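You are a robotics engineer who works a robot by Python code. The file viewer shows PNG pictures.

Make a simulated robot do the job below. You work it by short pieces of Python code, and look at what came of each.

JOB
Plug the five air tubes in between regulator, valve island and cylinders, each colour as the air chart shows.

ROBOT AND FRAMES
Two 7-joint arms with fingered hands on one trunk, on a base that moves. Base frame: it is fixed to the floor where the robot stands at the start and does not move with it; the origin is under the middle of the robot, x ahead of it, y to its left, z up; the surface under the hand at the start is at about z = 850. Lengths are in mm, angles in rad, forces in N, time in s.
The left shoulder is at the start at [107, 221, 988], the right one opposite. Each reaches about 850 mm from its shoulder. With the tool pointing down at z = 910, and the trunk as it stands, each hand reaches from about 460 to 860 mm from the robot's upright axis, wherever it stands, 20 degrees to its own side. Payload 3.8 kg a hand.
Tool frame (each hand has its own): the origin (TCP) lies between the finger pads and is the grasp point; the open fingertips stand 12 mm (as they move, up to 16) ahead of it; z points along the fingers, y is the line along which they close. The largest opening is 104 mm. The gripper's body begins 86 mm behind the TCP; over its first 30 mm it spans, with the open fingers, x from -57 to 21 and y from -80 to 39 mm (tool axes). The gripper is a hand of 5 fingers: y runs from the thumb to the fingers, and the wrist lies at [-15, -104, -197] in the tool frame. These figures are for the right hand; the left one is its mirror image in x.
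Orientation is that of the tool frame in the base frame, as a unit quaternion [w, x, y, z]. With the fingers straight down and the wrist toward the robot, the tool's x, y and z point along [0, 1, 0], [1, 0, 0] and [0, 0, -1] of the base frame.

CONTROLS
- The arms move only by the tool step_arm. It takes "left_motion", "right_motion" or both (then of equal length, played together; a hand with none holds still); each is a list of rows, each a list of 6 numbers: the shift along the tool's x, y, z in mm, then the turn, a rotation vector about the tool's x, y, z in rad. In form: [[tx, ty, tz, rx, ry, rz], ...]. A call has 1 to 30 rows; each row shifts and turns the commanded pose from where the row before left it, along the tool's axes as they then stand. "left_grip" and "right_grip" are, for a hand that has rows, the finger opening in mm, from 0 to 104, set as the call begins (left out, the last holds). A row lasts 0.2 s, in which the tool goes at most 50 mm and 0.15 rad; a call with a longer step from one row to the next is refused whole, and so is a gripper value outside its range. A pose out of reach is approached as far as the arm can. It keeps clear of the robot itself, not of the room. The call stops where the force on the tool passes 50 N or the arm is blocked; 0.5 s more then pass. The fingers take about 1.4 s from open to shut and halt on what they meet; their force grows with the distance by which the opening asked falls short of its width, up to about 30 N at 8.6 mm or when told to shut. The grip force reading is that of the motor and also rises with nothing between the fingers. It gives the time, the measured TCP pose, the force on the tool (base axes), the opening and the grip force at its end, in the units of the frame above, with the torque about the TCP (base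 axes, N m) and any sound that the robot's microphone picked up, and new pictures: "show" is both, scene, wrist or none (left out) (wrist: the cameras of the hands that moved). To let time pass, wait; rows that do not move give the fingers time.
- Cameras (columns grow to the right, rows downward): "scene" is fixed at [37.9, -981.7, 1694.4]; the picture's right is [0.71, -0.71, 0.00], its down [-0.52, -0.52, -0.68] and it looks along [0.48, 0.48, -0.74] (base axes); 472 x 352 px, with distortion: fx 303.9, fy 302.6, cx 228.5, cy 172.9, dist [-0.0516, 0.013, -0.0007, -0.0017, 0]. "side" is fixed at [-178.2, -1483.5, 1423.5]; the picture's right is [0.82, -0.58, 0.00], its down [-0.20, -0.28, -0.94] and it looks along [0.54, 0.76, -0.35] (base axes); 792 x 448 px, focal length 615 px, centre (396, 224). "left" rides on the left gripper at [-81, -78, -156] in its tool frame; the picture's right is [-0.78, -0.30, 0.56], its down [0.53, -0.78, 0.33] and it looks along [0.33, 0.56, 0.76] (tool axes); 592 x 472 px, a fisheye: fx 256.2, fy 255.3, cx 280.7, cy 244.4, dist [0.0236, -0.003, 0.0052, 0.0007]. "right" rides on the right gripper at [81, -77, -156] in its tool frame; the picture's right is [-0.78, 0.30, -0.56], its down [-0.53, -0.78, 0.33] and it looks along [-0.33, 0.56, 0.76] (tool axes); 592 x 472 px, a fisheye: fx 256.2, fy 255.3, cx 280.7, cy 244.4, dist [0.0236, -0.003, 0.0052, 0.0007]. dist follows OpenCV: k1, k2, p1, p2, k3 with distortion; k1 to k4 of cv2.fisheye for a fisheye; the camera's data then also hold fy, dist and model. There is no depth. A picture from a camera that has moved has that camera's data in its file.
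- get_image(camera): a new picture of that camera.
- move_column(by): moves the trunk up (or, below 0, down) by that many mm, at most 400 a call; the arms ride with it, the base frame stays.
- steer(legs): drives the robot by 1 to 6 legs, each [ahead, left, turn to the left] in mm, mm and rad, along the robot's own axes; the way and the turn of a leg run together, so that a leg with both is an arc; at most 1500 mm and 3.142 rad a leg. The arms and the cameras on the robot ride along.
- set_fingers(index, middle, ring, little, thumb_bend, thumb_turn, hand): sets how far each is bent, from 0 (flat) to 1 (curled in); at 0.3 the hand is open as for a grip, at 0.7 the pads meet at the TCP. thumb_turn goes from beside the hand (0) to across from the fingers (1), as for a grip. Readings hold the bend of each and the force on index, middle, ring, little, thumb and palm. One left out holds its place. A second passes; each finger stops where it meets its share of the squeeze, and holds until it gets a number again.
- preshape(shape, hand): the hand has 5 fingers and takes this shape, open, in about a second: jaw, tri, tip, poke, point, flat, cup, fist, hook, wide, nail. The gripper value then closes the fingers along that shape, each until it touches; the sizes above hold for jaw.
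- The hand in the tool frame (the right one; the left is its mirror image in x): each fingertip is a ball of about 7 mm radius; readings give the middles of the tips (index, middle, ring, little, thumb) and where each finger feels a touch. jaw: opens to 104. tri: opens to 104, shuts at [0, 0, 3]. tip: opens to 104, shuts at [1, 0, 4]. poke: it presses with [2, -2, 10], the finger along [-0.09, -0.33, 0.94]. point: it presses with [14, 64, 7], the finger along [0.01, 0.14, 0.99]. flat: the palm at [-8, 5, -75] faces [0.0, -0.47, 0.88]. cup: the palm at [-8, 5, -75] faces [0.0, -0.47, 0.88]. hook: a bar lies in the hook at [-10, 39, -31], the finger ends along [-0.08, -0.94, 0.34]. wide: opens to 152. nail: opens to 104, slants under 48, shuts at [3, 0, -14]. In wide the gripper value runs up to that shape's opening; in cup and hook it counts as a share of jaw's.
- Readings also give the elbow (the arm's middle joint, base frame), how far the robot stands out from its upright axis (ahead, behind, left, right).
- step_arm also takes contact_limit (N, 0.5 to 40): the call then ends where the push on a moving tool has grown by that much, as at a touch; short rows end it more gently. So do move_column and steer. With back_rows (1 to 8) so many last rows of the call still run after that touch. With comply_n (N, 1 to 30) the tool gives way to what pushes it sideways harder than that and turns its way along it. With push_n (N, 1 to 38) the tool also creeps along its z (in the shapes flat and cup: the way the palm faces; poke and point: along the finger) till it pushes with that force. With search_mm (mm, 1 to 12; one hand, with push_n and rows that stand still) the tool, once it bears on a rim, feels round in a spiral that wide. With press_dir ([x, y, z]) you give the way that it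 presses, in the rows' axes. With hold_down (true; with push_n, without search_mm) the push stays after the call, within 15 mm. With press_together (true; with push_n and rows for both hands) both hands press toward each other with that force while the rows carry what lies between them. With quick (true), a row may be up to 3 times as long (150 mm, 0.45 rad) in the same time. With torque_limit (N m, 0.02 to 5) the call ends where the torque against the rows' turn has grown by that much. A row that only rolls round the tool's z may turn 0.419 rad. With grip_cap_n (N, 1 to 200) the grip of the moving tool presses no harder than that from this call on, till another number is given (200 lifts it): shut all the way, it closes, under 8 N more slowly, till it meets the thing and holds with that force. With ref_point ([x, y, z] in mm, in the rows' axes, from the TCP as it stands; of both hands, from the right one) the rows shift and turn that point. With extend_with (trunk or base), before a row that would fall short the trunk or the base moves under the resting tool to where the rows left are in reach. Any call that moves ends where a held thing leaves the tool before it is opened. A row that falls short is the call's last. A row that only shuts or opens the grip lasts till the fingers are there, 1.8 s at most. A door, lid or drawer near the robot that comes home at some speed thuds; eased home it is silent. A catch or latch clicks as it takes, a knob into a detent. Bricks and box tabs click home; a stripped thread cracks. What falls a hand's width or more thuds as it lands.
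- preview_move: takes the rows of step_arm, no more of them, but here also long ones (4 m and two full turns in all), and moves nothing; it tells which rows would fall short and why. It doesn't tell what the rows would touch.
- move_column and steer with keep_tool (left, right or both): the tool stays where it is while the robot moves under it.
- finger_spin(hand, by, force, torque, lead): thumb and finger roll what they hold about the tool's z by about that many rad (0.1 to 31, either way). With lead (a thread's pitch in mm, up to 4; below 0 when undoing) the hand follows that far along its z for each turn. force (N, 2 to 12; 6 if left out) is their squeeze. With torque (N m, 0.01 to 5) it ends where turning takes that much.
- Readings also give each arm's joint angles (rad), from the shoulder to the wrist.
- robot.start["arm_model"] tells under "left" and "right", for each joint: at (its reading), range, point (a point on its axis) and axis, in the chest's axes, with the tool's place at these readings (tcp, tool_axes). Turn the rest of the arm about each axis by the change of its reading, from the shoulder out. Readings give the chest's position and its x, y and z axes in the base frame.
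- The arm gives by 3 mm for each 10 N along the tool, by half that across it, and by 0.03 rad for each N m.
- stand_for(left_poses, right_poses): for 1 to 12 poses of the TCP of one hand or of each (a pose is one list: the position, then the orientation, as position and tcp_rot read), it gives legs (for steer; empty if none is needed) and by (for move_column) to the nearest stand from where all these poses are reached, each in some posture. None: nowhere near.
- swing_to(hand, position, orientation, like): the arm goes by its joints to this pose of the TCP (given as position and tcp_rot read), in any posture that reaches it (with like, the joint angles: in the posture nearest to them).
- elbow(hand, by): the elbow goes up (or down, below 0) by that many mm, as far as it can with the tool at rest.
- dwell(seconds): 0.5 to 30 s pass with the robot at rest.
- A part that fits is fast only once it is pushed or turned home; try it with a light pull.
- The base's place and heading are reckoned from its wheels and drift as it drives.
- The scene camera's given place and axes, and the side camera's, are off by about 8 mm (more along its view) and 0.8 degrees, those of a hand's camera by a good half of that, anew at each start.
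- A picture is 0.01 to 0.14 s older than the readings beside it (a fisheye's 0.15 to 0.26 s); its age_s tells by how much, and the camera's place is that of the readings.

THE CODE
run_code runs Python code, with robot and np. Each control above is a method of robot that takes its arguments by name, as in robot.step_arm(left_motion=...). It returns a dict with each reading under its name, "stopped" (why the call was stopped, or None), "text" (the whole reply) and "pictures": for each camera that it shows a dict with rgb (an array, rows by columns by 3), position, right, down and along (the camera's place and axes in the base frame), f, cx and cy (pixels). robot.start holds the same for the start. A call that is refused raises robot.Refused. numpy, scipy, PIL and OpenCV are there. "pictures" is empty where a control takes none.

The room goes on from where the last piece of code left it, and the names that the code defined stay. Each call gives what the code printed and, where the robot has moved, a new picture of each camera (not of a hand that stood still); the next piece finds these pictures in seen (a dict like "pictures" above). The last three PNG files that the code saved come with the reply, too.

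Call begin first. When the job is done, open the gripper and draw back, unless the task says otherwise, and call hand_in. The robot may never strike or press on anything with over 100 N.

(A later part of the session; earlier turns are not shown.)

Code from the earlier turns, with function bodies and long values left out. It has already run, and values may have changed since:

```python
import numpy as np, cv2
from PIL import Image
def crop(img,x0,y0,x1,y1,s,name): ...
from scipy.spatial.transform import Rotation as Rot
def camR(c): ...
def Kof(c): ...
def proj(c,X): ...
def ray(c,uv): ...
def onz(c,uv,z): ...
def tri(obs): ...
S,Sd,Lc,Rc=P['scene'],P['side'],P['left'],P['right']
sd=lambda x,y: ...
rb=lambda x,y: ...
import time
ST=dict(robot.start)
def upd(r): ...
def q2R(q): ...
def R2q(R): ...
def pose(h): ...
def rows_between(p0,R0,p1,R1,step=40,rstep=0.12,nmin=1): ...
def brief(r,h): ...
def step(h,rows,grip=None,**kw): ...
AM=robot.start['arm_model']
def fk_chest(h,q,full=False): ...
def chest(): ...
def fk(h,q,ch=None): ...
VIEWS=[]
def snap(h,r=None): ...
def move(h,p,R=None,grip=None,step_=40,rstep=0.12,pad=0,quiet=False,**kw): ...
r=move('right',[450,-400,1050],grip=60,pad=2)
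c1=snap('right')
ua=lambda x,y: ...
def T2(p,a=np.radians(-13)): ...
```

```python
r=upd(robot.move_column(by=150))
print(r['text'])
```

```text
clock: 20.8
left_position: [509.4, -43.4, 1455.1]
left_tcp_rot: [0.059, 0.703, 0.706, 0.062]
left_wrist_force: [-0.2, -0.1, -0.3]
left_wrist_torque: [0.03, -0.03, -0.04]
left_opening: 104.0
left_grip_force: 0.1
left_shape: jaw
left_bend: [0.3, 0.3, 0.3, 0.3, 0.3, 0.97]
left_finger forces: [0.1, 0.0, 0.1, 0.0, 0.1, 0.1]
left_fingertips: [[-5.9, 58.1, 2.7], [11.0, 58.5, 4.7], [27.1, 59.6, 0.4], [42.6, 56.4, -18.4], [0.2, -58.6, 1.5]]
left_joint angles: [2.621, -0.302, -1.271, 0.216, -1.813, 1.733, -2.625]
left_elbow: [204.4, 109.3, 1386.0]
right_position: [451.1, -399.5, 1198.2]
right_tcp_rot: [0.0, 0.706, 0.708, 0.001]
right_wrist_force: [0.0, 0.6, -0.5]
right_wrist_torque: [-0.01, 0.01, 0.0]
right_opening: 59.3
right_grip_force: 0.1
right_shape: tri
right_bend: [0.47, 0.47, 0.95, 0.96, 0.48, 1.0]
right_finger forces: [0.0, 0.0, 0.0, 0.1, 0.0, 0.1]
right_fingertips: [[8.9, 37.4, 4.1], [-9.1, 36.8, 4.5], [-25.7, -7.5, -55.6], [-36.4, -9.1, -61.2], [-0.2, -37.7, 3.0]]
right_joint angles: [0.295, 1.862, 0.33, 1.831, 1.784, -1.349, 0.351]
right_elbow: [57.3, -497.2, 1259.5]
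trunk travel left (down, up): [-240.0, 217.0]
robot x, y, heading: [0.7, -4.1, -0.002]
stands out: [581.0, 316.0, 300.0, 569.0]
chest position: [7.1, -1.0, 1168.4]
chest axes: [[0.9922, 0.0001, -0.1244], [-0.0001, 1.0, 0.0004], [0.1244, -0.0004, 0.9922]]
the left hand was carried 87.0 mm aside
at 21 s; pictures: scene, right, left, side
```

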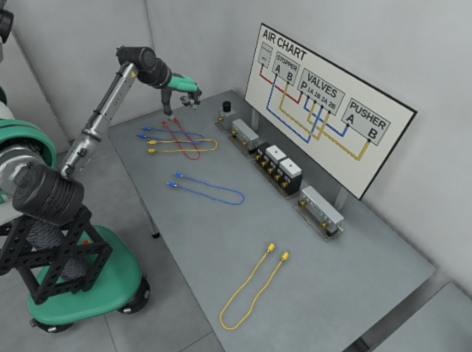

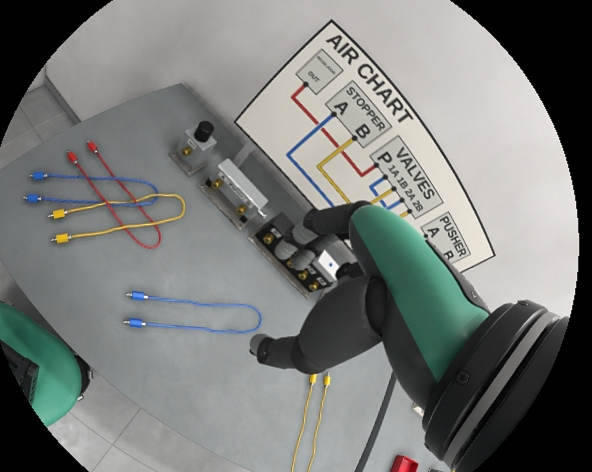

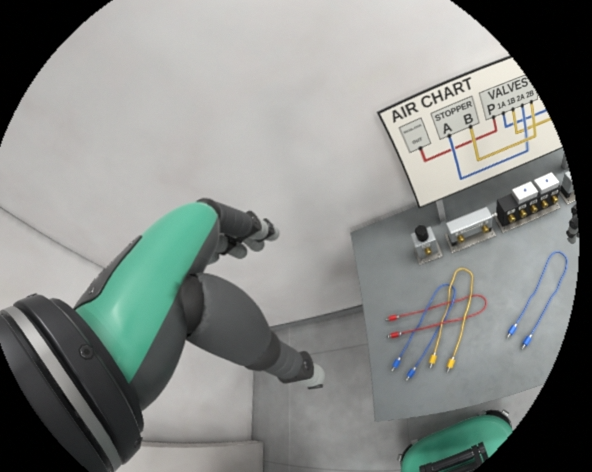

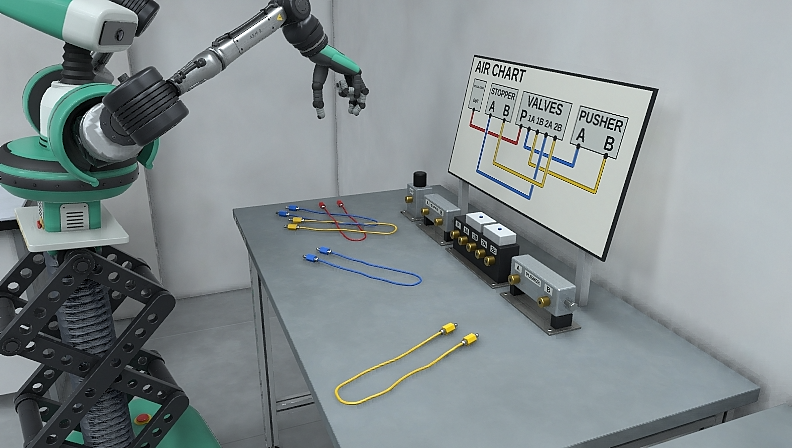

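```python
c2=snap('right')
Sd2=seen['side']
def ony(c,uv,y):
    d=ray(c,uv); return c['position']+d*(y-c['position'][1])/d[1]
for uv in [(174,305),(186,405),(127,243),(150,175),(137,30)]: print(uv,ony(Sd2,uv,-100),ony(Sd2,uv,0))
print(onz(seen['left'],(500,412),250),onz(seen['left'],(420,447),250), onz(seen['left'],(470,410),250))
def Rtool(yaw,tilt=0,h='right',roll=0):
    # plug nose along yaw (deg); index side leads; tilt>0 leans the fingers toward the nose
    a=np.radians(yaw); n=np.array([np.cos(a),np.sin(a),0]); z=np.array([0,0,-1.]); t=np.radians(tilt)
    zt=z*np.cos(t)+n*np.sin(t); xt=n*np.cos(t)-z*np.sin(t)
    if h=='left': xt=-xt
    R=np.array([xt,np.cross(zt,xt),zt]).T
    return Rot.from_rotvec(n*np.radians(roll)).as_matrix()@R
def ik(h,p,R,q0,ch=None,it=60,center=0.05):
    rg=np.array(AM[h]['range']); q=np.clip(np.array(q0,float),rg[:,0],rg[:,1]); mid=rg.mean(1); half=(rg[:,1]-rg[:,0])/2
    for k in range(it):
        p1,R1,pts,axs=fk(h,q,ch)
        e=np.r_[(p-p1)/300,Rot.from_matrix(R@R1.T).as_rotvec()]
        J=np.vstack([np.cross(axs,p1-pts).T/300,axs.T])
        Jp=J.T@np.linalg.inv(J@J.T+1e-3*np.eye(6))
        g=-((q-mid)/half)**5*center*5*(k<it-10)
        dq=Jp@e+(np.eye(7)-Jp@J)@g
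        m=np.abs(dq).max()
        q=np.clip(q+dq*min(1,0.3/max(m,1e-9)),rg[:,0],rg[:,1])
    p1,R1,pts,axs=fk(h,q,ch)
    return q,np.linalg.norm(p-p1),np.linalg.norm(Rot.from_matrix(R@R1.T).as_rotvec()),pts,np.min(np.minimum(q-rg[:,0],rg[:,1]-q))
q=np.array(ST['right_joint angles']); q2=q.copy(); q2[3]=0.035; pts=fk('right',q2)[2]; print('reach',np.linalg.norm(pts[5]-pts[1]))
# robot-relative test: robot square to the bench
for tilt in(0,20):
  for X in(600,650):
    for Y in(-600,-450,-300,-150,0,150):
        qq,e,er,pts,mg=ik('right',np.array([X,Y,905.]),Rtool(0,tilt),q)
        print(tilt,X,Y,'e %.0f %.2f'%(e,er),qq,'elb',pts[3].round(),'mg %.2f'%mg)
```

```text
(174, 305) [ 148.22 -100.    725.29] [171.82   0.   674.82]
(186, 405) [ 143.04 -100.    439.64] [166.26   0.   368.53]
(127, 243) [  67.04 -100.    905.22] [ 84.77   0.   867.76]
(150, 175) [ 136.37 -100.   1050.91] [ 159.11    0.   1023.98]
(137, 30) [ 151.82 -100.   1356.13] [ 175.68    0.   1351.26]
[ 172.09 -237.55  250.  ] [175.98 155.42 250.  ] [ 247.45 -117.8   250.  ]
reach 620.9001909160214
0 600 -600 e 36 0.06 [-1.15  2.49  0.46  0.65  1.81 -1.12  1.57] elb [ 284. -389. 1208.] mg 0.00
0 600 -450 e 0 0.00 [-1.08  2.51  0.64  1.13  1.55 -1.33  2.  ] elb [ 284. -381. 1230.] mg 0.06
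0 600 -300 e 40 0.09 [-1.15  2.57  0.93  1.23  1.46 -1.57  2.25] elb [ 298. -361. 1221.] mg 0.00
0 600 -150 e 165 0.35 [-1.15  2.57  1.1   1.22  1.5  -1.72  2.48] elb [ 298. -359. 1226.] mg 0.00
0 600 0 e 298 0.63 [-1.15  2.57  1.17  1.18  1.61 -1.8   2.71] elb [ 298. -358. 1228.] mg 0.00
0 600 150 e 433 0.92 [-1.15  2.57  1.22  1.13  1.74 -1.82  2.95] elb [ 298. -358. 1229.] mg 0.00
0 650 -600 e 220 0.37 [-1.15  2.57  0.92  0.03  1.77 -1.22  1.1 ] elb [ 298. -361. 1221.] mg 0.00
0 650 -450 e 73 0.14 [-1.15  2.57  0.7   0.74  1.64 -1.32  1.82] elb [ 297. -365. 1216.] mg 0.00
0 650 -300 e 121 0.24 [-1.15  2.57  0.93  0.95  1.5  -1.53  2.12] elb [ 298. -361. 1221.] mg 0.00
0 650 -150 e 224 0.45 [-1.15  2.57  1.07  1.01  1.52 -1.68  2.37] elb [ 298. -359. 1225.] mg 0.00
0 650 0 e 345 0.70 [-1.15  2.57  1.15  1.02  1.61 -1.77  2.62] elb [ 298. -358. 1227.] mg 0.00
0 650 150 e 472 0.97 [-1.15  2.57  1.2   1.    1.73 -1.81  2.86] elb [ 298. -358. 1229.] mg 0.00
20 600 -600 e 0 0.00 [-0.95  2.25  0.38  1.16  1.39 -0.84  2.11] elb [ 229. -441. 1232.] mg 0.21
20 600 -450 e 0 0.00 [-0.93  2.32  0.56  1.5   1.21 -1.13  2.46] elb [ 242. -425. 1246.] mg 0.22
20 600 -300 e 0 0.00 [-1.06  2.53  0.79  1.58  1.24 -1.38  2.69] elb [ 287. -372. 1240.] mg 0.03
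20 600 -150 e 121 0.25 [-1.15  2.57  1.08  1.49  1.24 -1.62  2.84] elb [ 298. -359. 1225.] mg 0.00
20 600 0 e 277 0.53 [-1.15  2.57  1.18  1.42  1.34 -1.75  3.  ] elb [ 298. -358. 1228.] mg 0.00
20 600 150 e 417 0.63 [-1.15  2.57  1.24  1.35  1.46 -1.78  3.  ] elb [ 298. -357. 1230.] mg 0.00
20 650 -600 e 11 0.02 [-1.15  2.43  0.46  0.8   1.65 -0.82  1.91] elb [ 274. -403. 1205.] mg 0.00
20 650 -450 e 0 0.00 [-1.07  2.46  0.63  1.22  1.32 -1.09  2.34] elb [ 276. -393. 1229.] mg 0.08
20 650 -300 e 31 0.06 [-1.15  2.57  0.89  1.31  1.24 -1.36  2.55] elb [ 298. -362. 1221.] mg 0.00
20 650 -150 e 173 0.33 [-1.15  2.57  1.07  1.3   1.25 -1.57  2.73] elb [ 298. -359. 1225.] mg 0.00
20 650 0 e 319 0.62 [-1.15  2.57  1.16  1.27  1.34 -1.7   2.96] elb [ 298. -358. 1228.] mg 0.00
20 650 150 e 456 0.74 [-1.15  2.57  1.22  1.23  1.45 -1.76  3.  ] elb [ 298. -358. 1229.] mg 0.00
at 21 s; pictures: none, as the robot has not moved
```

```python
rng=np.random.default_rng(0)
def ik_all(h,p,R,n=14,ch=None):
    rg=np.array(AM[h]['range']); out=[]
    for i in range(n):
        q0=rg[:,0]+rng.random(7)*(rg[:,1]-rg[:,0])
        qq,e,er,pts,mg=ik(h,np.array(p,float),R,q0,ch,it=50)
        if e<1 and er<.01 and all(np.abs(qq-o[0]).max()>0.6 for o in out): out.append((qq,pts,mg))
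    return sorted(out,key=lambda o:-o[2])
t=time.time()
for X,Y,yaw,tilt,z in [(600,-350,0,0,905),(600,-150,0,0,905),(600,50,0,0,905),(400,-200,128,0,862),(400,0,150,0,862)]:
    print(X,Y,yaw)
    for qq,pts,mg in ik_all('right',[X,Y,z],Rtool(yaw,tilt),n=20): print('   ',qq,pts[3].round(),'%.2f'%mg)
print(time.time()-t)
```

```text
600 -350 0
    [ 1.78  0.66 -1.91  1.22 -1.96  1.67 -1.01] [ 293. -380. 1175.] 0.33
    [ 1.7   0.68 -1.76  1.22  1.08 -1.73  2.11] [ 291. -384. 1158.] 0.28
    [ 0.99 -0.23  0.4   1.22 -1.11 -1.72  1.1 ] [ 283. -166.  999.] 0.17
    [ 1.01 -0.27  0.46  1.22  1.97  1.68 -2.06] [ 284. -156. 1004.] 0.13
600 -150 0
    [ 1.81  0.18 -1.99  1.02 -1.71  1.76 -0.77] [ 338. -248. 1184.] 0.25
    [ 1.75  0.2  -1.89  1.02  1.34 -1.8   2.36] [ 338. -252. 1171.] 0.20
    [ 1.01 -0.32 -0.08  1.02 -0.85 -2.01  1.54] [ 279. -128. 1012.] 0.00
600 50 0
400 -200 128
    [ 0.11  1.14 -0.23  2.32  1.01 -1.05  0.12] [  73. -484. 1034.] 0.20
    [ 1.32  1.45 -1.55  2.32  1.08 -0.73  0.36] [ 108. -508. 1140.] 0.20
    [ 1.45  1.45 -1.69  2.32 -2.07  0.71 -2.78] [ 109. -508. 1144.] 0.19
    [ 0.03  0.34  0.09  2.32 -2.44  1.61  2.78] [  49. -321.  887.] 0.19
    [-0.5   2.22  0.1   2.32  0.7  -0.25  1.13] [ 175. -453. 1292.] 0.19
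    [ 0.68  1.41 -0.89  2.32 -2.07  0.8  -2.85] [  98. -507. 1115.] 0.16
400 0 150
    [ 0.82  0.67 -1.    2.13  0.89 -1.2   0.13] [ 215. -384.  987.] 0.38
    [ 1.87  0.7  -2.08  2.13 -2.07  0.59 -2.51] [ 285. -391. 1190.] 0.38
    [ 2.08  0.58 -2.29  2.13  1.03 -0.43  0.82] [ 291. -364. 1241.] 0.27
    [ 0.35  0.2  -0.5   2.13 -2.57  1.59  2.84] [ 135. -266.  887.] 0.16
    [-1.05  2.57  0.84  2.13  1.03 -0.42  0.84] [ 291. -363. 1243.] 0.00
6.990684509277344
at 21 s; pictures: none, as the robot has not moved
```

```python
print('corner',T2(onz(seen['left'],(374,420),855)),T2(onz(seen['left'],(440,417),855)),T2(onz(c2,(100,372),855)))
def Rnat(yawdeg): # fingers straight down, tool y along yaw
    a=np.radians(yawdeg); y=np.array([np.cos(a),np.sin(a),0]); z=np.array([0,0,-1.]); return np.array([np.cross(y,z),y,z]).T
pl=np.array([400,260,1200.]); Rl=Rnat(-35)
for qq,pts,mg in ik_all('left',pl,Rl,n=20): print('L',qq,pts[3].round(),'%.2f'%mg)
pr=np.array([450,-400,1100.]); Rr=Rtool(50)
for qq,pts,mg in ik_all('right',pr,Rr,n=20): print('R',qq,pts[3].round(),'%.2f'%mg)
print(ST['left_joint angles'])
```

```text
corner [357.43 210.9  855.  ] [337.74  32.35 855.  ] [ 359.78 -231.21  855.  ]
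L [ 0.11  1.85  0.62  2.03  2.1  -1.31  0.05] [  72.  496. 1261.] 0.48
L [ 2.02  1.38 -1.17  2.03  1.89 -1.54  0.15] [ 120.  502. 1201.] 0.47
L [ 0.45  2.45 -0.    2.03 -0.41  0.93  2.73] [   3.  407. 1386.] 0.12
L [ 1.62  1.31 -0.71  2.03 -1.32  1.63 -2.96] [ 141.  498. 1179.] 0.04
R [ 0.23  2.    0.12  2.09  1.44 -1.34  1.3 ] [  63. -485. 1292.] 0.42
R [-0.17  1.72  0.65  2.1  -1.89  1.61 -1.9 ] [  87. -508. 1215.] 0.40
R [ 1.97  1.48 -1.44  2.09  1.17 -1.71  1.2 ] [ 100. -510. 1183.] 0.29
R [ 1.41  1.45 -0.86  2.1  -2.02  1.77 -1.96] [ 107. -509. 1166.] 0.24
R [ 1.16 -0.31  0.57  2.1  -0.96 -1.94 -0.45] [ 302. -147. 1040.] 0.07
[2.621, -0.302, -1.271, 0.216, -1.813, 1.733, -2.625]
at 21 s; pictures: none, as the robot has not moved
```

```python
def swing(h,p,R,like=None):
    kw={} if like is None else {'like':[float(a) for a in like]}
    r=upd(robot.swing_to(hand=h,position=[float(a) for a in p],orientation=R2q(R),**kw))
    print(h,r['clock'],r[h+'_position'],r[h+'_joint angles'],r[h+'_elbow'],r['stopped']); return r
try: swing('left',pl,Rl,[2.02,1.38,-1.17,2.03,1.89,-1.54,0.15])
except robot.Refused as e: print('L refused',e)
try: swing('right',[450,-400,1130.],Rr,[1.97,1.48,-1.44,2.09,1.17,-1.71,1.2])
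except robot.Refused as e: print('R refused',e)
```

```text
left 26.5 [400.6, 258.6, 1200.1] [2.021, 1.375, -1.168, 2.026, 1.892, -1.538, 0.159] [122.1, 502.4, 1202.9] None
right 30.1 [449.9, -399.3, 1129.3] [1.48, 1.421, -0.923, 2.056, 1.126, -1.782, 1.161] [109.5, -508.1, 1190.4] None
at 30 s; pictures: scene, right, left, side
```

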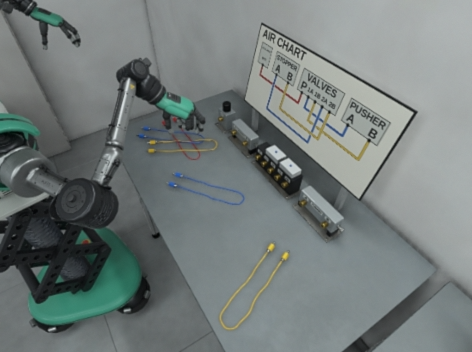

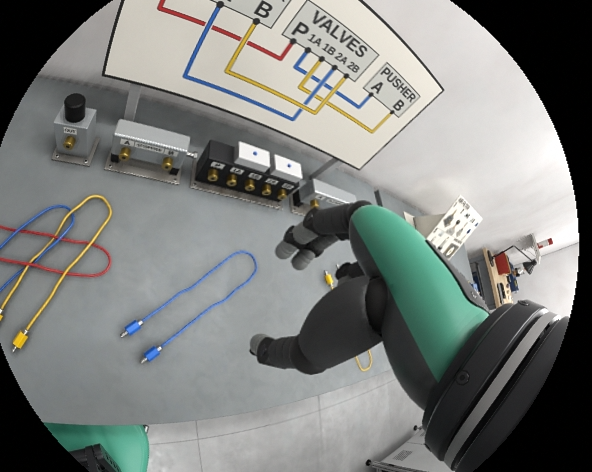

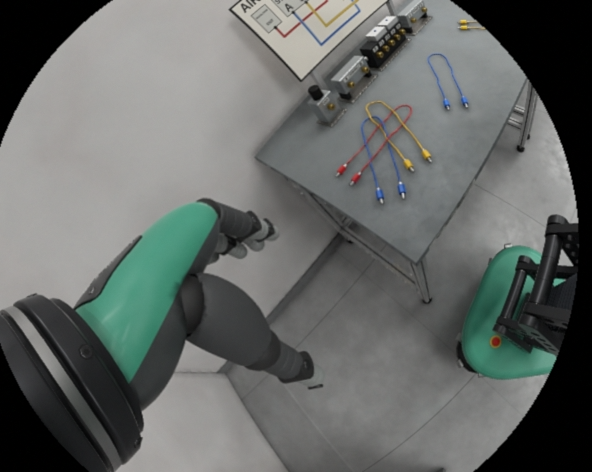

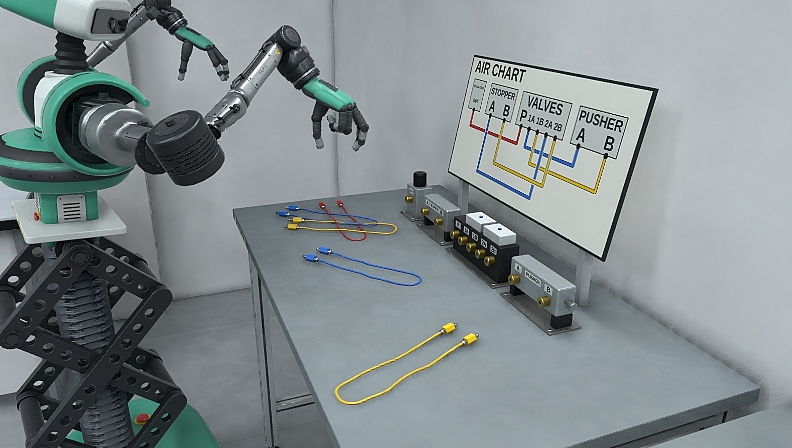

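```python
r=upd(robot.steer(legs=[[0,0,-0.225],[0,-236,0],[120,0,0]]))
print(r['text'])
```

```text
clock: 34.7
left_position: [512.8, -89.1, 1199.4]
left_tcp_rot: [0.0, 0.931, 0.365, -0.001]
left_wrist_force: [0.3, -0.5, 0.0]
left_wrist_torque: [-0.03, -0.01, -0.02]
left_opening: 104.1
left_grip_force: 0.1
left_shape: jaw
left_bend: [0.3, 0.3, 0.3, 0.3, 0.3, 0.97]
left_finger forces: [0.1, 0.1, 0.0, 0.0, 0.1, 0.0]
left_fingertips: [[-5.9, 58.1, 2.7], [11.0, 58.5, 4.7], [27.1, 59.6, 0.4], [42.6, 56.4, -18.4], [0.2, -58.6, 1.5]]
left_joint angles: [1.621, 1.367, -0.824, 2.059, 1.819, -1.543, 0.161]
left_elbow: [293.8, 209.1, 1198.8]
right_position: [419.0, -744.0, 1130.3]
right_tcp_rot: [0.0, 0.947, 0.323, 0.0]
right_wrist_force: [0.3, -0.2, 0.3]
right_wrist_torque: [0.02, -0.01, 0.01]
right_opening: 59.3
right_grip_force: 0.1
right_shape: tri
right_bend: [0.47, 0.47, 0.95, 0.96, 0.48, 1.0]
right_finger forces: [0.0, 0.0, 0.1, 0.1, 0.0, 0.0]
right_fingertips: [[8.9, 37.4, 4.1], [-9.1, 36.8, 4.5], [-25.7, -7.5, -55.6], [-36.4, -9.1, -61.2], [-0.2, -37.7, 3.0]]
right_joint angles: [1.478, 1.421, -0.922, 2.056, 1.122, -1.782, 1.159]
right_elbow: [64.0, -774.1, 1190.7]
trunk travel left (down, up): [-261.0, 196.0]
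robot x, y, heading: [66.2, -257.0, -0.22]
stands out: [505.0, 380.0, 574.0, 576.0]
chest position: [64.8, -256.6, 1189.4]
chest axes: [[0.9716, -0.214, -0.1012], [0.2151, 0.9766, 0.0001], [0.0988, -0.0219, 0.9949]]
at 35 s; pictures: scene, right, left, side
```

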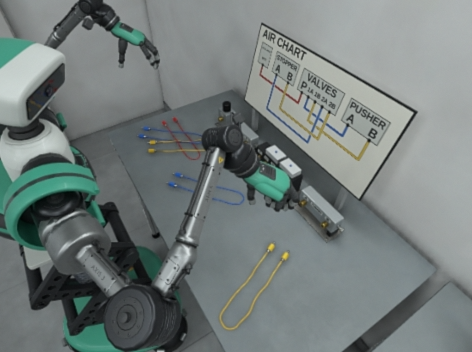

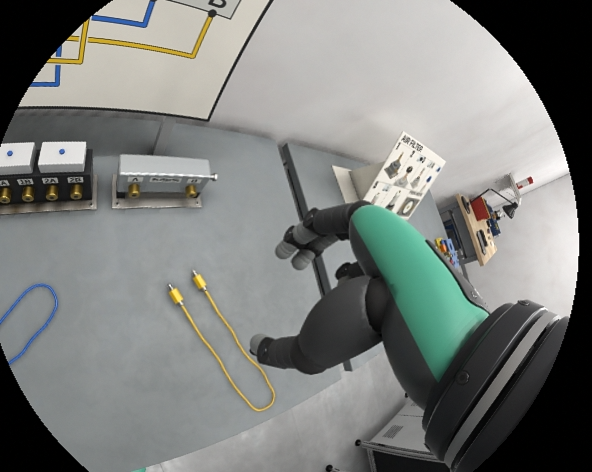

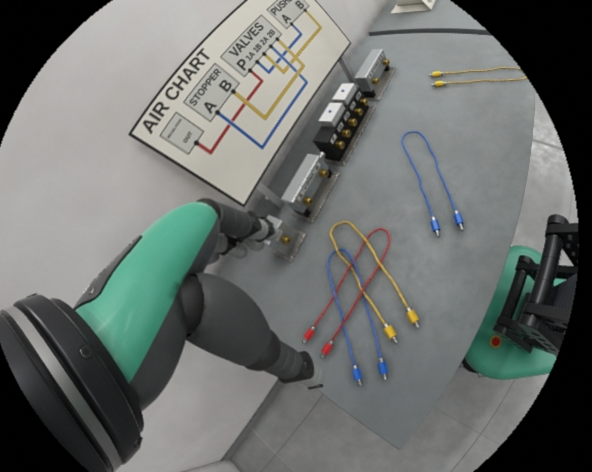

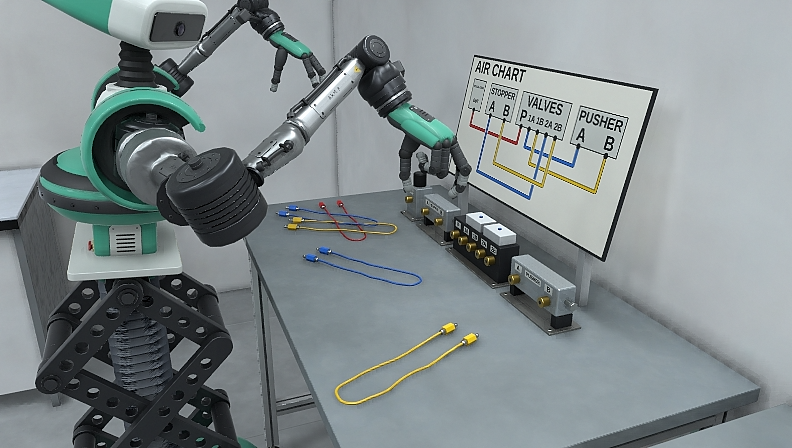

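```python
r=upd(robot.move_column(by=-90)); print(r['chest position'],r['right_position'],r['left_position'])
BA=-13.0
def B(u,v,z): a=np.radians(BA); return np.array([u*np.cos(a)-v*np.sin(a),u*np.sin(a)+v*np.cos(a),z])
def iB(p): return T2(np.array(p,float),np.radians(BA))
def RB(yaw,tilt=0,h='right',roll=0): return Rtool(BA+yaw,tilt,h,roll)
def check(h,p,R):
    p0,R0=pose(h); rows=rows_between(p0,R0,np.array(p,float),R,60,0.2)
    r=robot.preview_move(**{h+'_motion':rows}); return r['text']
print(check('right',B(620,-480,960),RB(60)))
CAL=[]
for u,v,z,yaw,tilt in [(620,-480,960,60,0),(610,-400,930,85,0),(600,-280,980,70,0)]:
    move('right',B(u,v,z),RB(yaw,tilt),pad=3); robot.dwell(seconds=0.5); CAL.append(snap('right')); print(ST['right_joint angles'],ST['right_elbow'])
Image.fromarray(np.hstack([c['rgb'] for c in CAL])).save('a.png')
```

```text
[94.4, -263.4, 1097.9] [418.5, -744.8, 1041.6] [511.8, -88.6, 1112.4]
every row is in reach
right fingertips at the last pose, as now bent (base frame): [[530.0, -624.0, 955.0], [518.0, -638.0, 955.0], [475.0, -620.0, 1015.0], [467.0, -627.0, 1020.0], [469.0, -580.0, 956.0]]
right t 38.1 p [ 499.  -605.6  956.7] err [ 2.87  1.57 -3.3 ] rerr 0.006 F [0.6, -0.1, -0.3] op 59.3 stop: None
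[1.309, 1.031, -0.827, 2.201, 0.873, -1.909, 1.354] [191.4, -752.1, 1028.1]
right t 40.2 p [ 500.3 -527.8  933.6] err [-4.09 -0.83  3.6 ] rerr 0.008 F [-0.3, -0.3, 0.9] op 59.3 stop: None
[1.258, 0.97, -0.862, 2.278, 0.894, -1.721, 1.121] [200.6, -746.2, 1011.4]
right t 42.4 p [ 524.4 -406.4  977.7] err [ 2.76  1.39 -2.3 ] rerr 0.007 F [0.3, 0.8, 0.1] op 59.3 stop: None
[1.723, 0.511, -1.239, 2.058, 0.988, -2.002, 1.656] [322.4, -658.6, 1077.4]
at 43 s; pictures: scene, right, left, side, a.png
```

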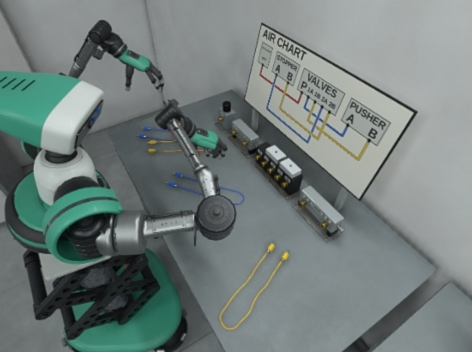

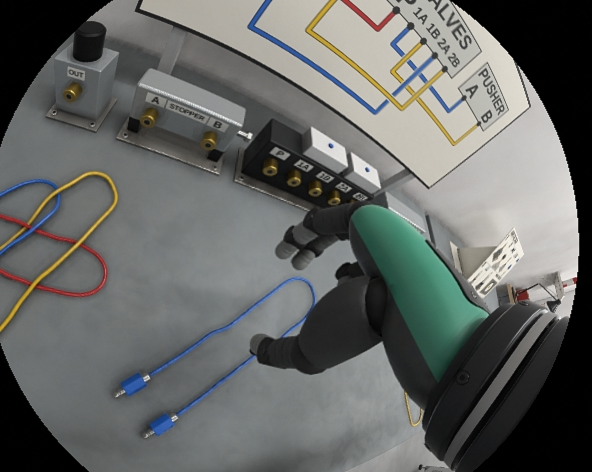

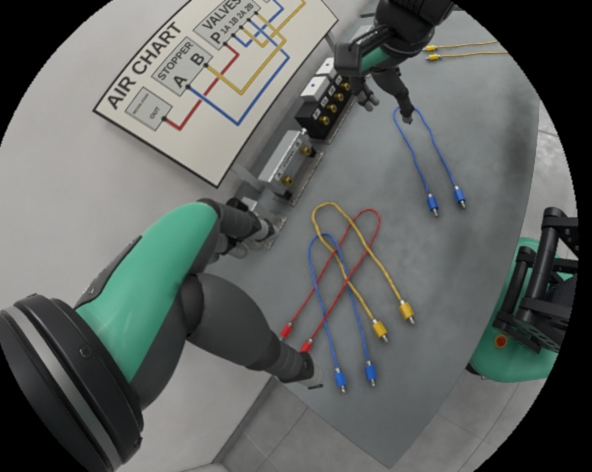

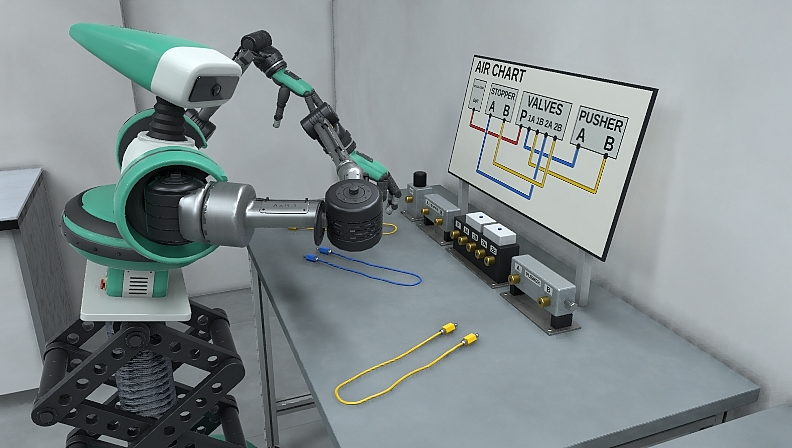

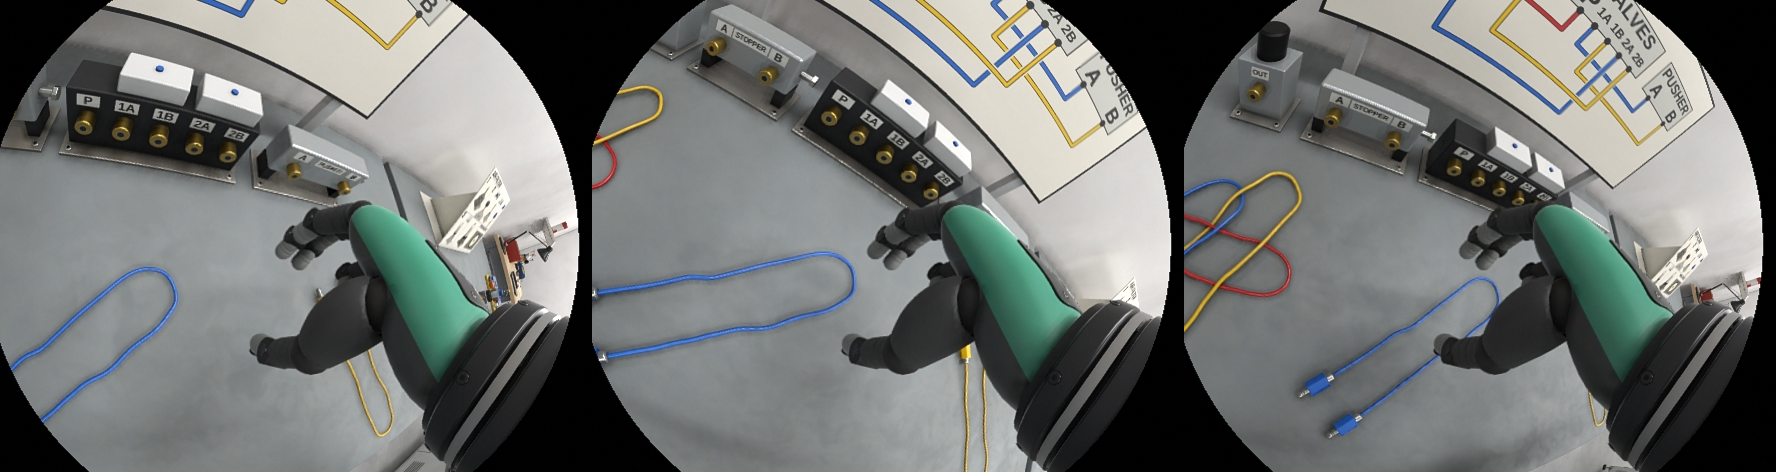

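```python
r=upd(robot.move_column(by=40))
r=upd(robot.elbow(hand='right',by=70)); print(r['right_joint angles'],r['right_elbow'],r['chest position'])
CMD={}
for u,v,z,yaw,tilt,roll in [(660,-380,960,30,15,0),(690,-430,935,0,25,0),(690,-520,935,0,25,25),(680,-600,930,10,10,10),(670,-640,930,45,0,0)]:
    R=RB(yaw,tilt,roll=-roll)
    print(check('right',B(u,v,z),R)[:100].split('\n')[0], 'wrist',iB(B(u,v,z)+R@[-15,-104,-197]))
```

```text
[1.911, 0.548, -1.484, 2.009, 1.145, -1.806, 1.724] [301.5, -664.5, 1177.0] [84.5, -260.3, 1133.5]
every row is in reach wrist [ 551.3  -322.67 1146.41]
every row is in reach wrist [ 593.15 -326.   1107.2 ]
every row is in reach wrist [ 593.15 -352.97 1047.12]
every row is in reach wrist [ 608.21 -474.91 1100.44]
every row is in reach wrist [ 585.85 -577.07 1127.  ]
at 45 s; pictures: scene, right, left, side
```

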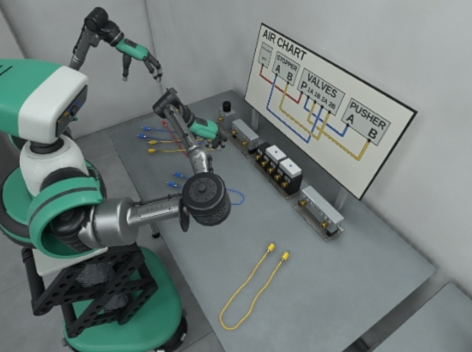

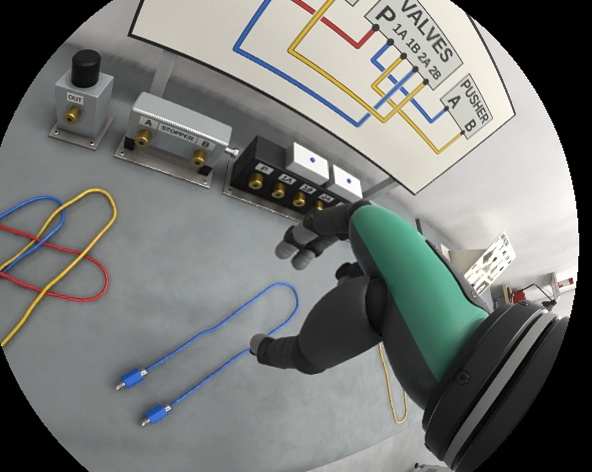

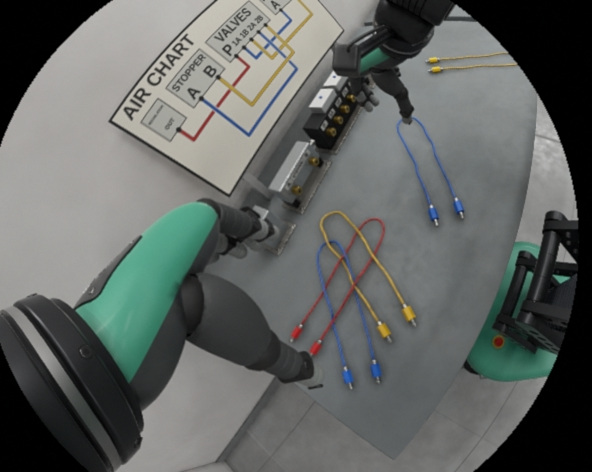

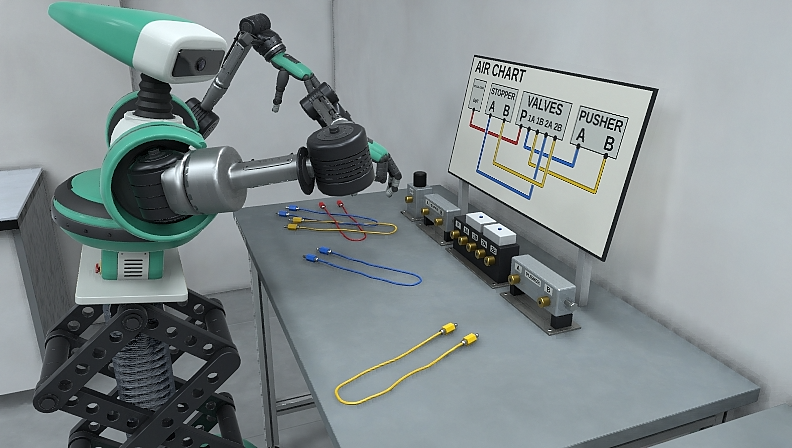

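```python
CAL.append(snap('right'))
def still(h):
    upd(robot.dwell(seconds=0.5)); return snap(h)
for u,v,z,yaw,tilt,roll in [(660,-380,960,30,15,0),(690,-430,935,0,25,0),(690,-520,935,0,25,25),(680,-600,930,10,10,10),(670,-640,930,45,0,0)]:
    r=move('right',B(u,v,z),RB(yaw,tilt,roll=roll),pad=2); CAL.append(still('right')); print(ST['right_joint angles'],ST['right_elbow'],ST['robot x, y, heading'],pose('right')[0]-B(u,v,z))
    if r['stopped']: break
ims=[c['rgb'] for c in CAL[-5:]]+[CAL[3]['rgb']]
Image.fromarray(np.vstack([np.hstack(ims[:3]),np.hstack(ims[3:])])).save('a.png')
```

```text
right t 47.3 p [ 558.2 -516.9  958. ] err [ 0.6   1.83 -2.  ] rerr 0.006 F [-1.0, -0.1, 0.5] op 59.3 stop: None
[1.74, 0.719, -1.541, 1.96, 0.932, -1.848, 2.283] [268.3, -699.1, 1134.8] [66.2, -256.9, -0.22] [ 0.4   1.93 -2.  ]
right t 49.3 p [ 575.  -574.9  936.8] err [-0.59 -0.7   1.8 ] rerr 0.005 F [0.2, -0.3, 0.3] op 59.3 stop: None
[1.655, 0.672, -1.543, 1.798, 0.857, -1.981, 2.716] [282.3, -691.8, 1114.8] [66.2, -256.9, -0.22] [-0.69 -0.5   1.9 ]
right t 51.3 p [ 556.1 -662.7  934.8] err [ 0.76 -0.81 -0.2 ] rerr 0.002 F [0.3, -0.3, -0.1] op 59.3 stop: None
[1.571, 1.117, -1.365, 1.874, 1.105, -1.564, 2.543] [168.7, -761.0, 1112.4] [66.2, -256.9, -0.22] [-0.04 -1.51 -0.8 ]
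right t 53.2 p [ 528.9 -738.3  928.6] err [ 1.3  -0.71 -1.4 ] rerr 0.005 F [-0.6, 0.0, -0.2] op 59.3 stop: None
[1.635, 1.124, -1.442, 1.724, 1.045, -1.682, 2.033] [168.0, -764.2, 1121.4] [66.2, -256.9, -0.22] [ 1.2  -0.81 -1.5 ]
right t 55.5 p [ 507.6 -772.8  931.2] err [-1.26  1.51  1.2 ] rerr 0.005 F [0.2, 0.4, 0.8] op 59.3 stop: None
[1.628, 1.292, -1.463, 1.848, 0.911, -1.454, 1.389] [121.1, -772.8, 1123.6] [66.2, -256.9, -0.22] [-1.26  1.61  1.3 ]
at 56 s; pictures: scene, right, side, a.png
```

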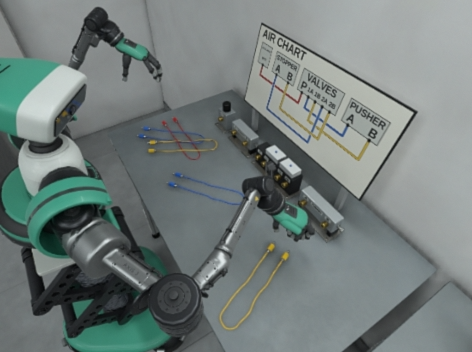

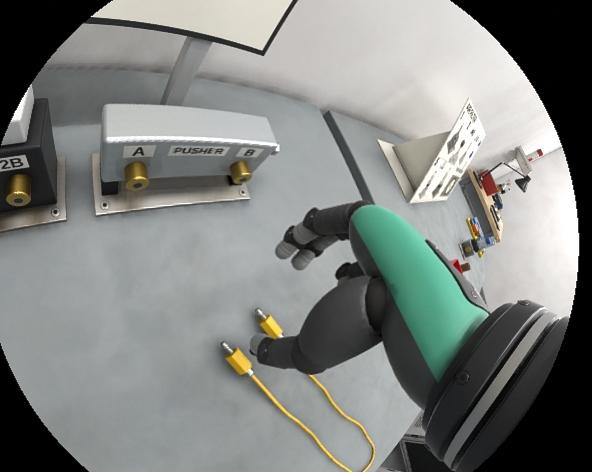

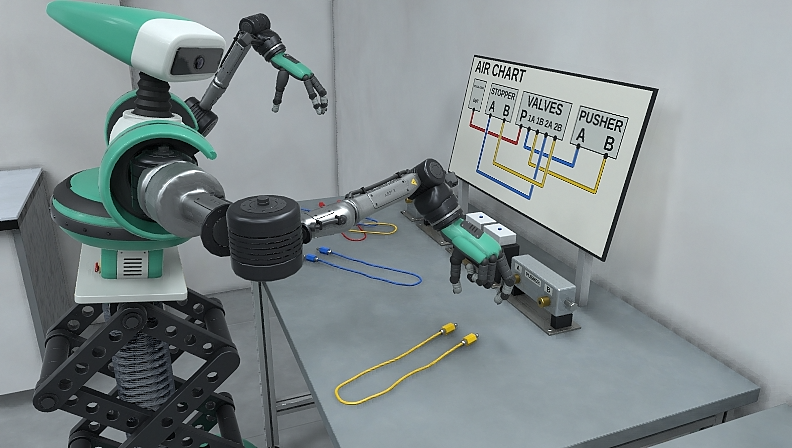

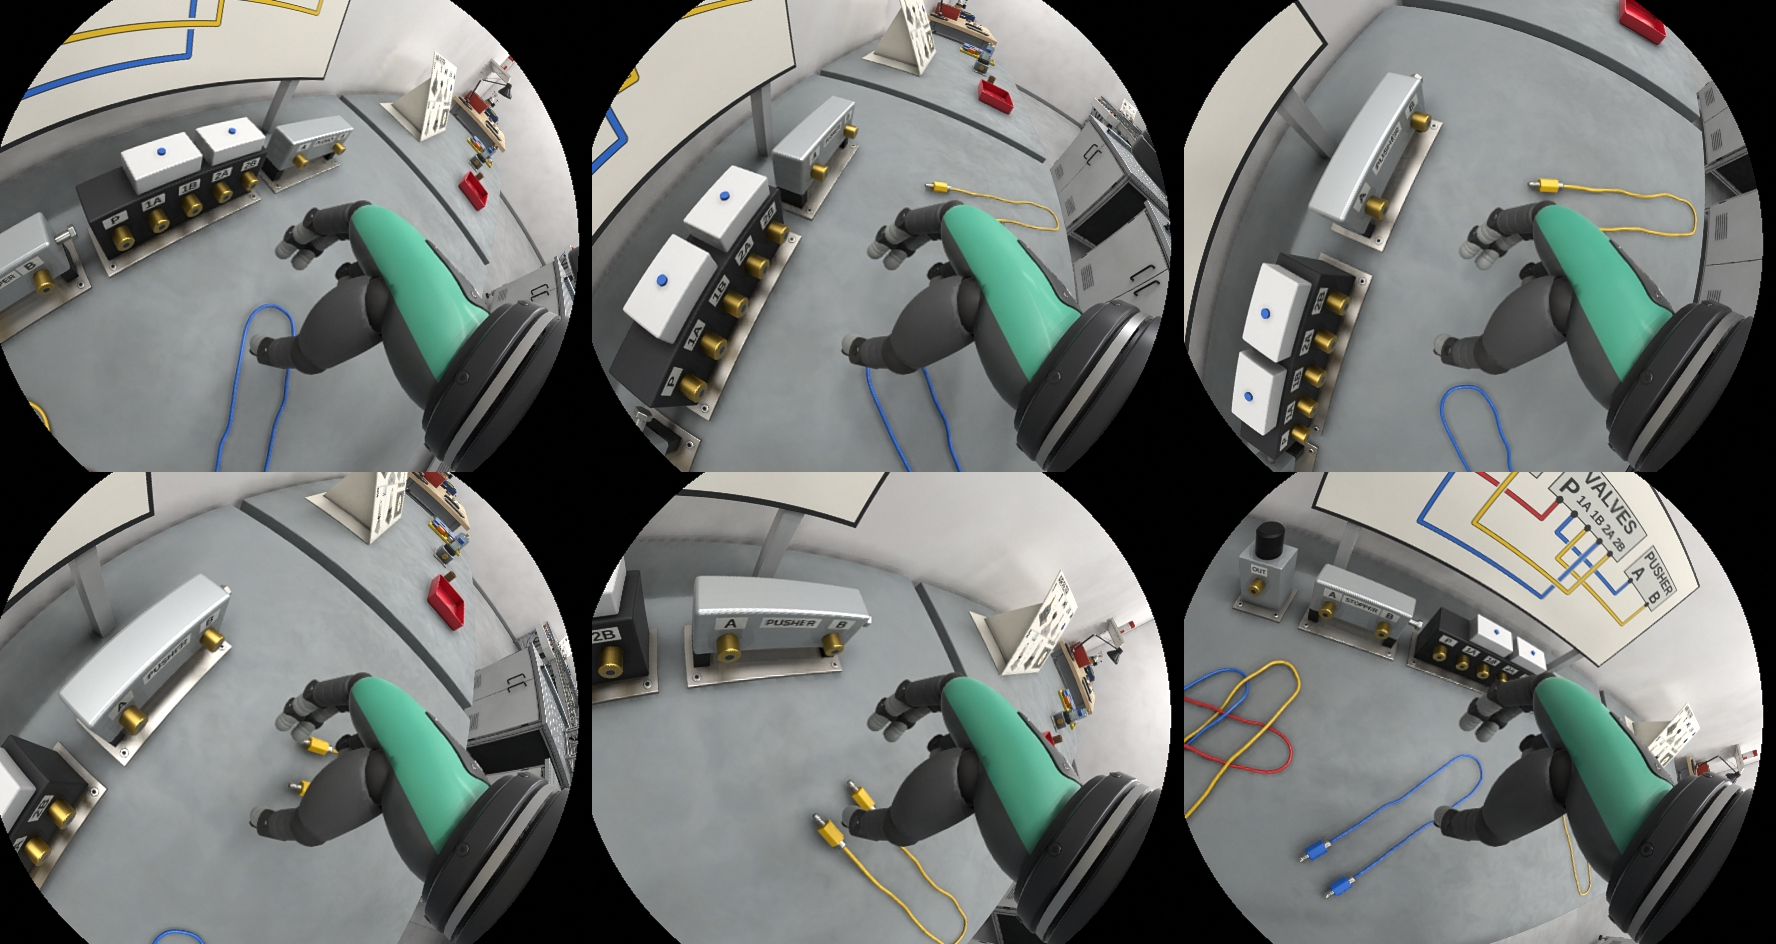

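```python
from scipy.optimize import least_squares
from scipy.ndimage import map_coordinates, gaussian_filter
HE={'right':np.zeros(6),'left':np.zeros(6)}
def fix(c,he=None):
    he=HE[c['hand']] if he is None else he
    d=dict(c); tR=c['tR']; dR=tR@Rot.from_rotvec(he[3:]).as_matrix()@tR.T
    d['position']=c['position']+tR@he[:3]
    for k in('right','down','along'): d[k]=dR@c[k]
    return d
def patch(c,X,e1,e2,half,res=0.25,gray=True):
    n=int(half/res); g=np.arange(-n,n+1)*res; A,Bb=np.meshgrid(g,g)
    uv=proj(c,X+A.reshape(-1,1)*e1+Bb.reshape(-1,1)*e2)
    im=c['rgb'].astype(np.float32)
    out=np.stack([map_coordinates(im[...,k],[uv[:,1],uv[:,0]],order=3,cval=0).reshape(A.shape) for k in range(3)],-1)
    return out.mean(-1) if gray else out
U,V,Z=B(1,0,0),B(0,1,0),np.array([0,0,1.])
F={'led1':('h',{0:(159,69),1:(317,102),2:(330,146),4:(161,151),5:(70,280),6:(65,397)}),
'led2':('h',{0:(234,92),1:(362,144),4:(232,130),5:(133,195),6:(81,313)}),
'vsR':('h',{4:(254,198),5:(200,238),6:(177,278),7:(97,319),8:(56,212)}),
'vsL':('h',{4:(112,265),5:(113,409),0:(67,149)}),
'psL':('h',{5:(219,212),6:(194,241),7:(124,281),8:(104,205),0:(257,184)}),
'psR':('h',{6:(250,127),7:(224,174),8:(243,194)}),
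'lP':('v',{0:(88,100),4:(115,220)}),'l1A':('v',{0:(127,107),4:(154,202)}),'l1B':('v',{0:(165,115),4:(190,186)}),'l2A':('v',{0:(203,125),4:(222,175)}),'l2B':('v',{0:(238,135),4:(251,165),8:(12,163)}),
'lpA':('v',{8:(139,151),7:(121,235),0:(301,158)}),'lpB':('v',{8:(249,152),7:(210,140)}),
'P':('v',{0:(83,127),4:(124,243),2:(270,169)}),'2B':('v',{0:(227,156),8:(18,200),1:(339,194)}),'pA':('v',{0:(295,175),8:(137,183)})}
FX={}
for n,(t,o) in F.items():
    X,e=tri([(CAL[i],np.array(uv,float)) for i,uv in o.items()]); FX[n]=X; print(n,iB(X),np.abs(e).max())
def mosaic(names,views,half=12,res=0.25,name='a.png'):
    rows=[]
    for n in names:
        e1,e2=(-V,-U) if F[n][0]=='h' else (-V,-Z)
        rows.append(np.hstack([patch(fix(c),FX[n],e1,e2,half,res,False) for c in views]))
    Image.fromarray(np.clip(np.vstack(rows),0,255).astype(np.uint8)).save(name)
mosaic(list(F),CAL,half=12,res=0.3)
```

```text
led1 [ 824.2  -369.47  963.49] 2.3
led2 [ 824.51 -450.16  962.36] 2.9
vsR [ 792.69 -491.48  859.08] 2.9
vsL [ 794.48 -284.18  859.23] 1.7
psL [ 792.07 -536.73  857.56] 2.9
psR [ 791.72 -695.83  851.25] 1.3
lP [ 800.52 -307.24  928.72] 1.1
l1A [ 799.83 -348.01  928.57] 0.8
l1B [ 799.32 -387.96  929.  ] 0.3
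l2A [ 800.63 -429.59  925.23] 1.1
l2B [ 798.11 -468.95  927.73] 1.6
lpA [ 799.53 -563.39  923.61] 1.8
lpB [ 811.73 -681.99  908.23] 2.3
P [ 786.44 -306.77  906.16] 1.1
2B [ 782.6  -467.96  904.96] 2.0
pA [ 782.49 -562.89  905.93] 0.8
at 56 s; pictures: a.png
```

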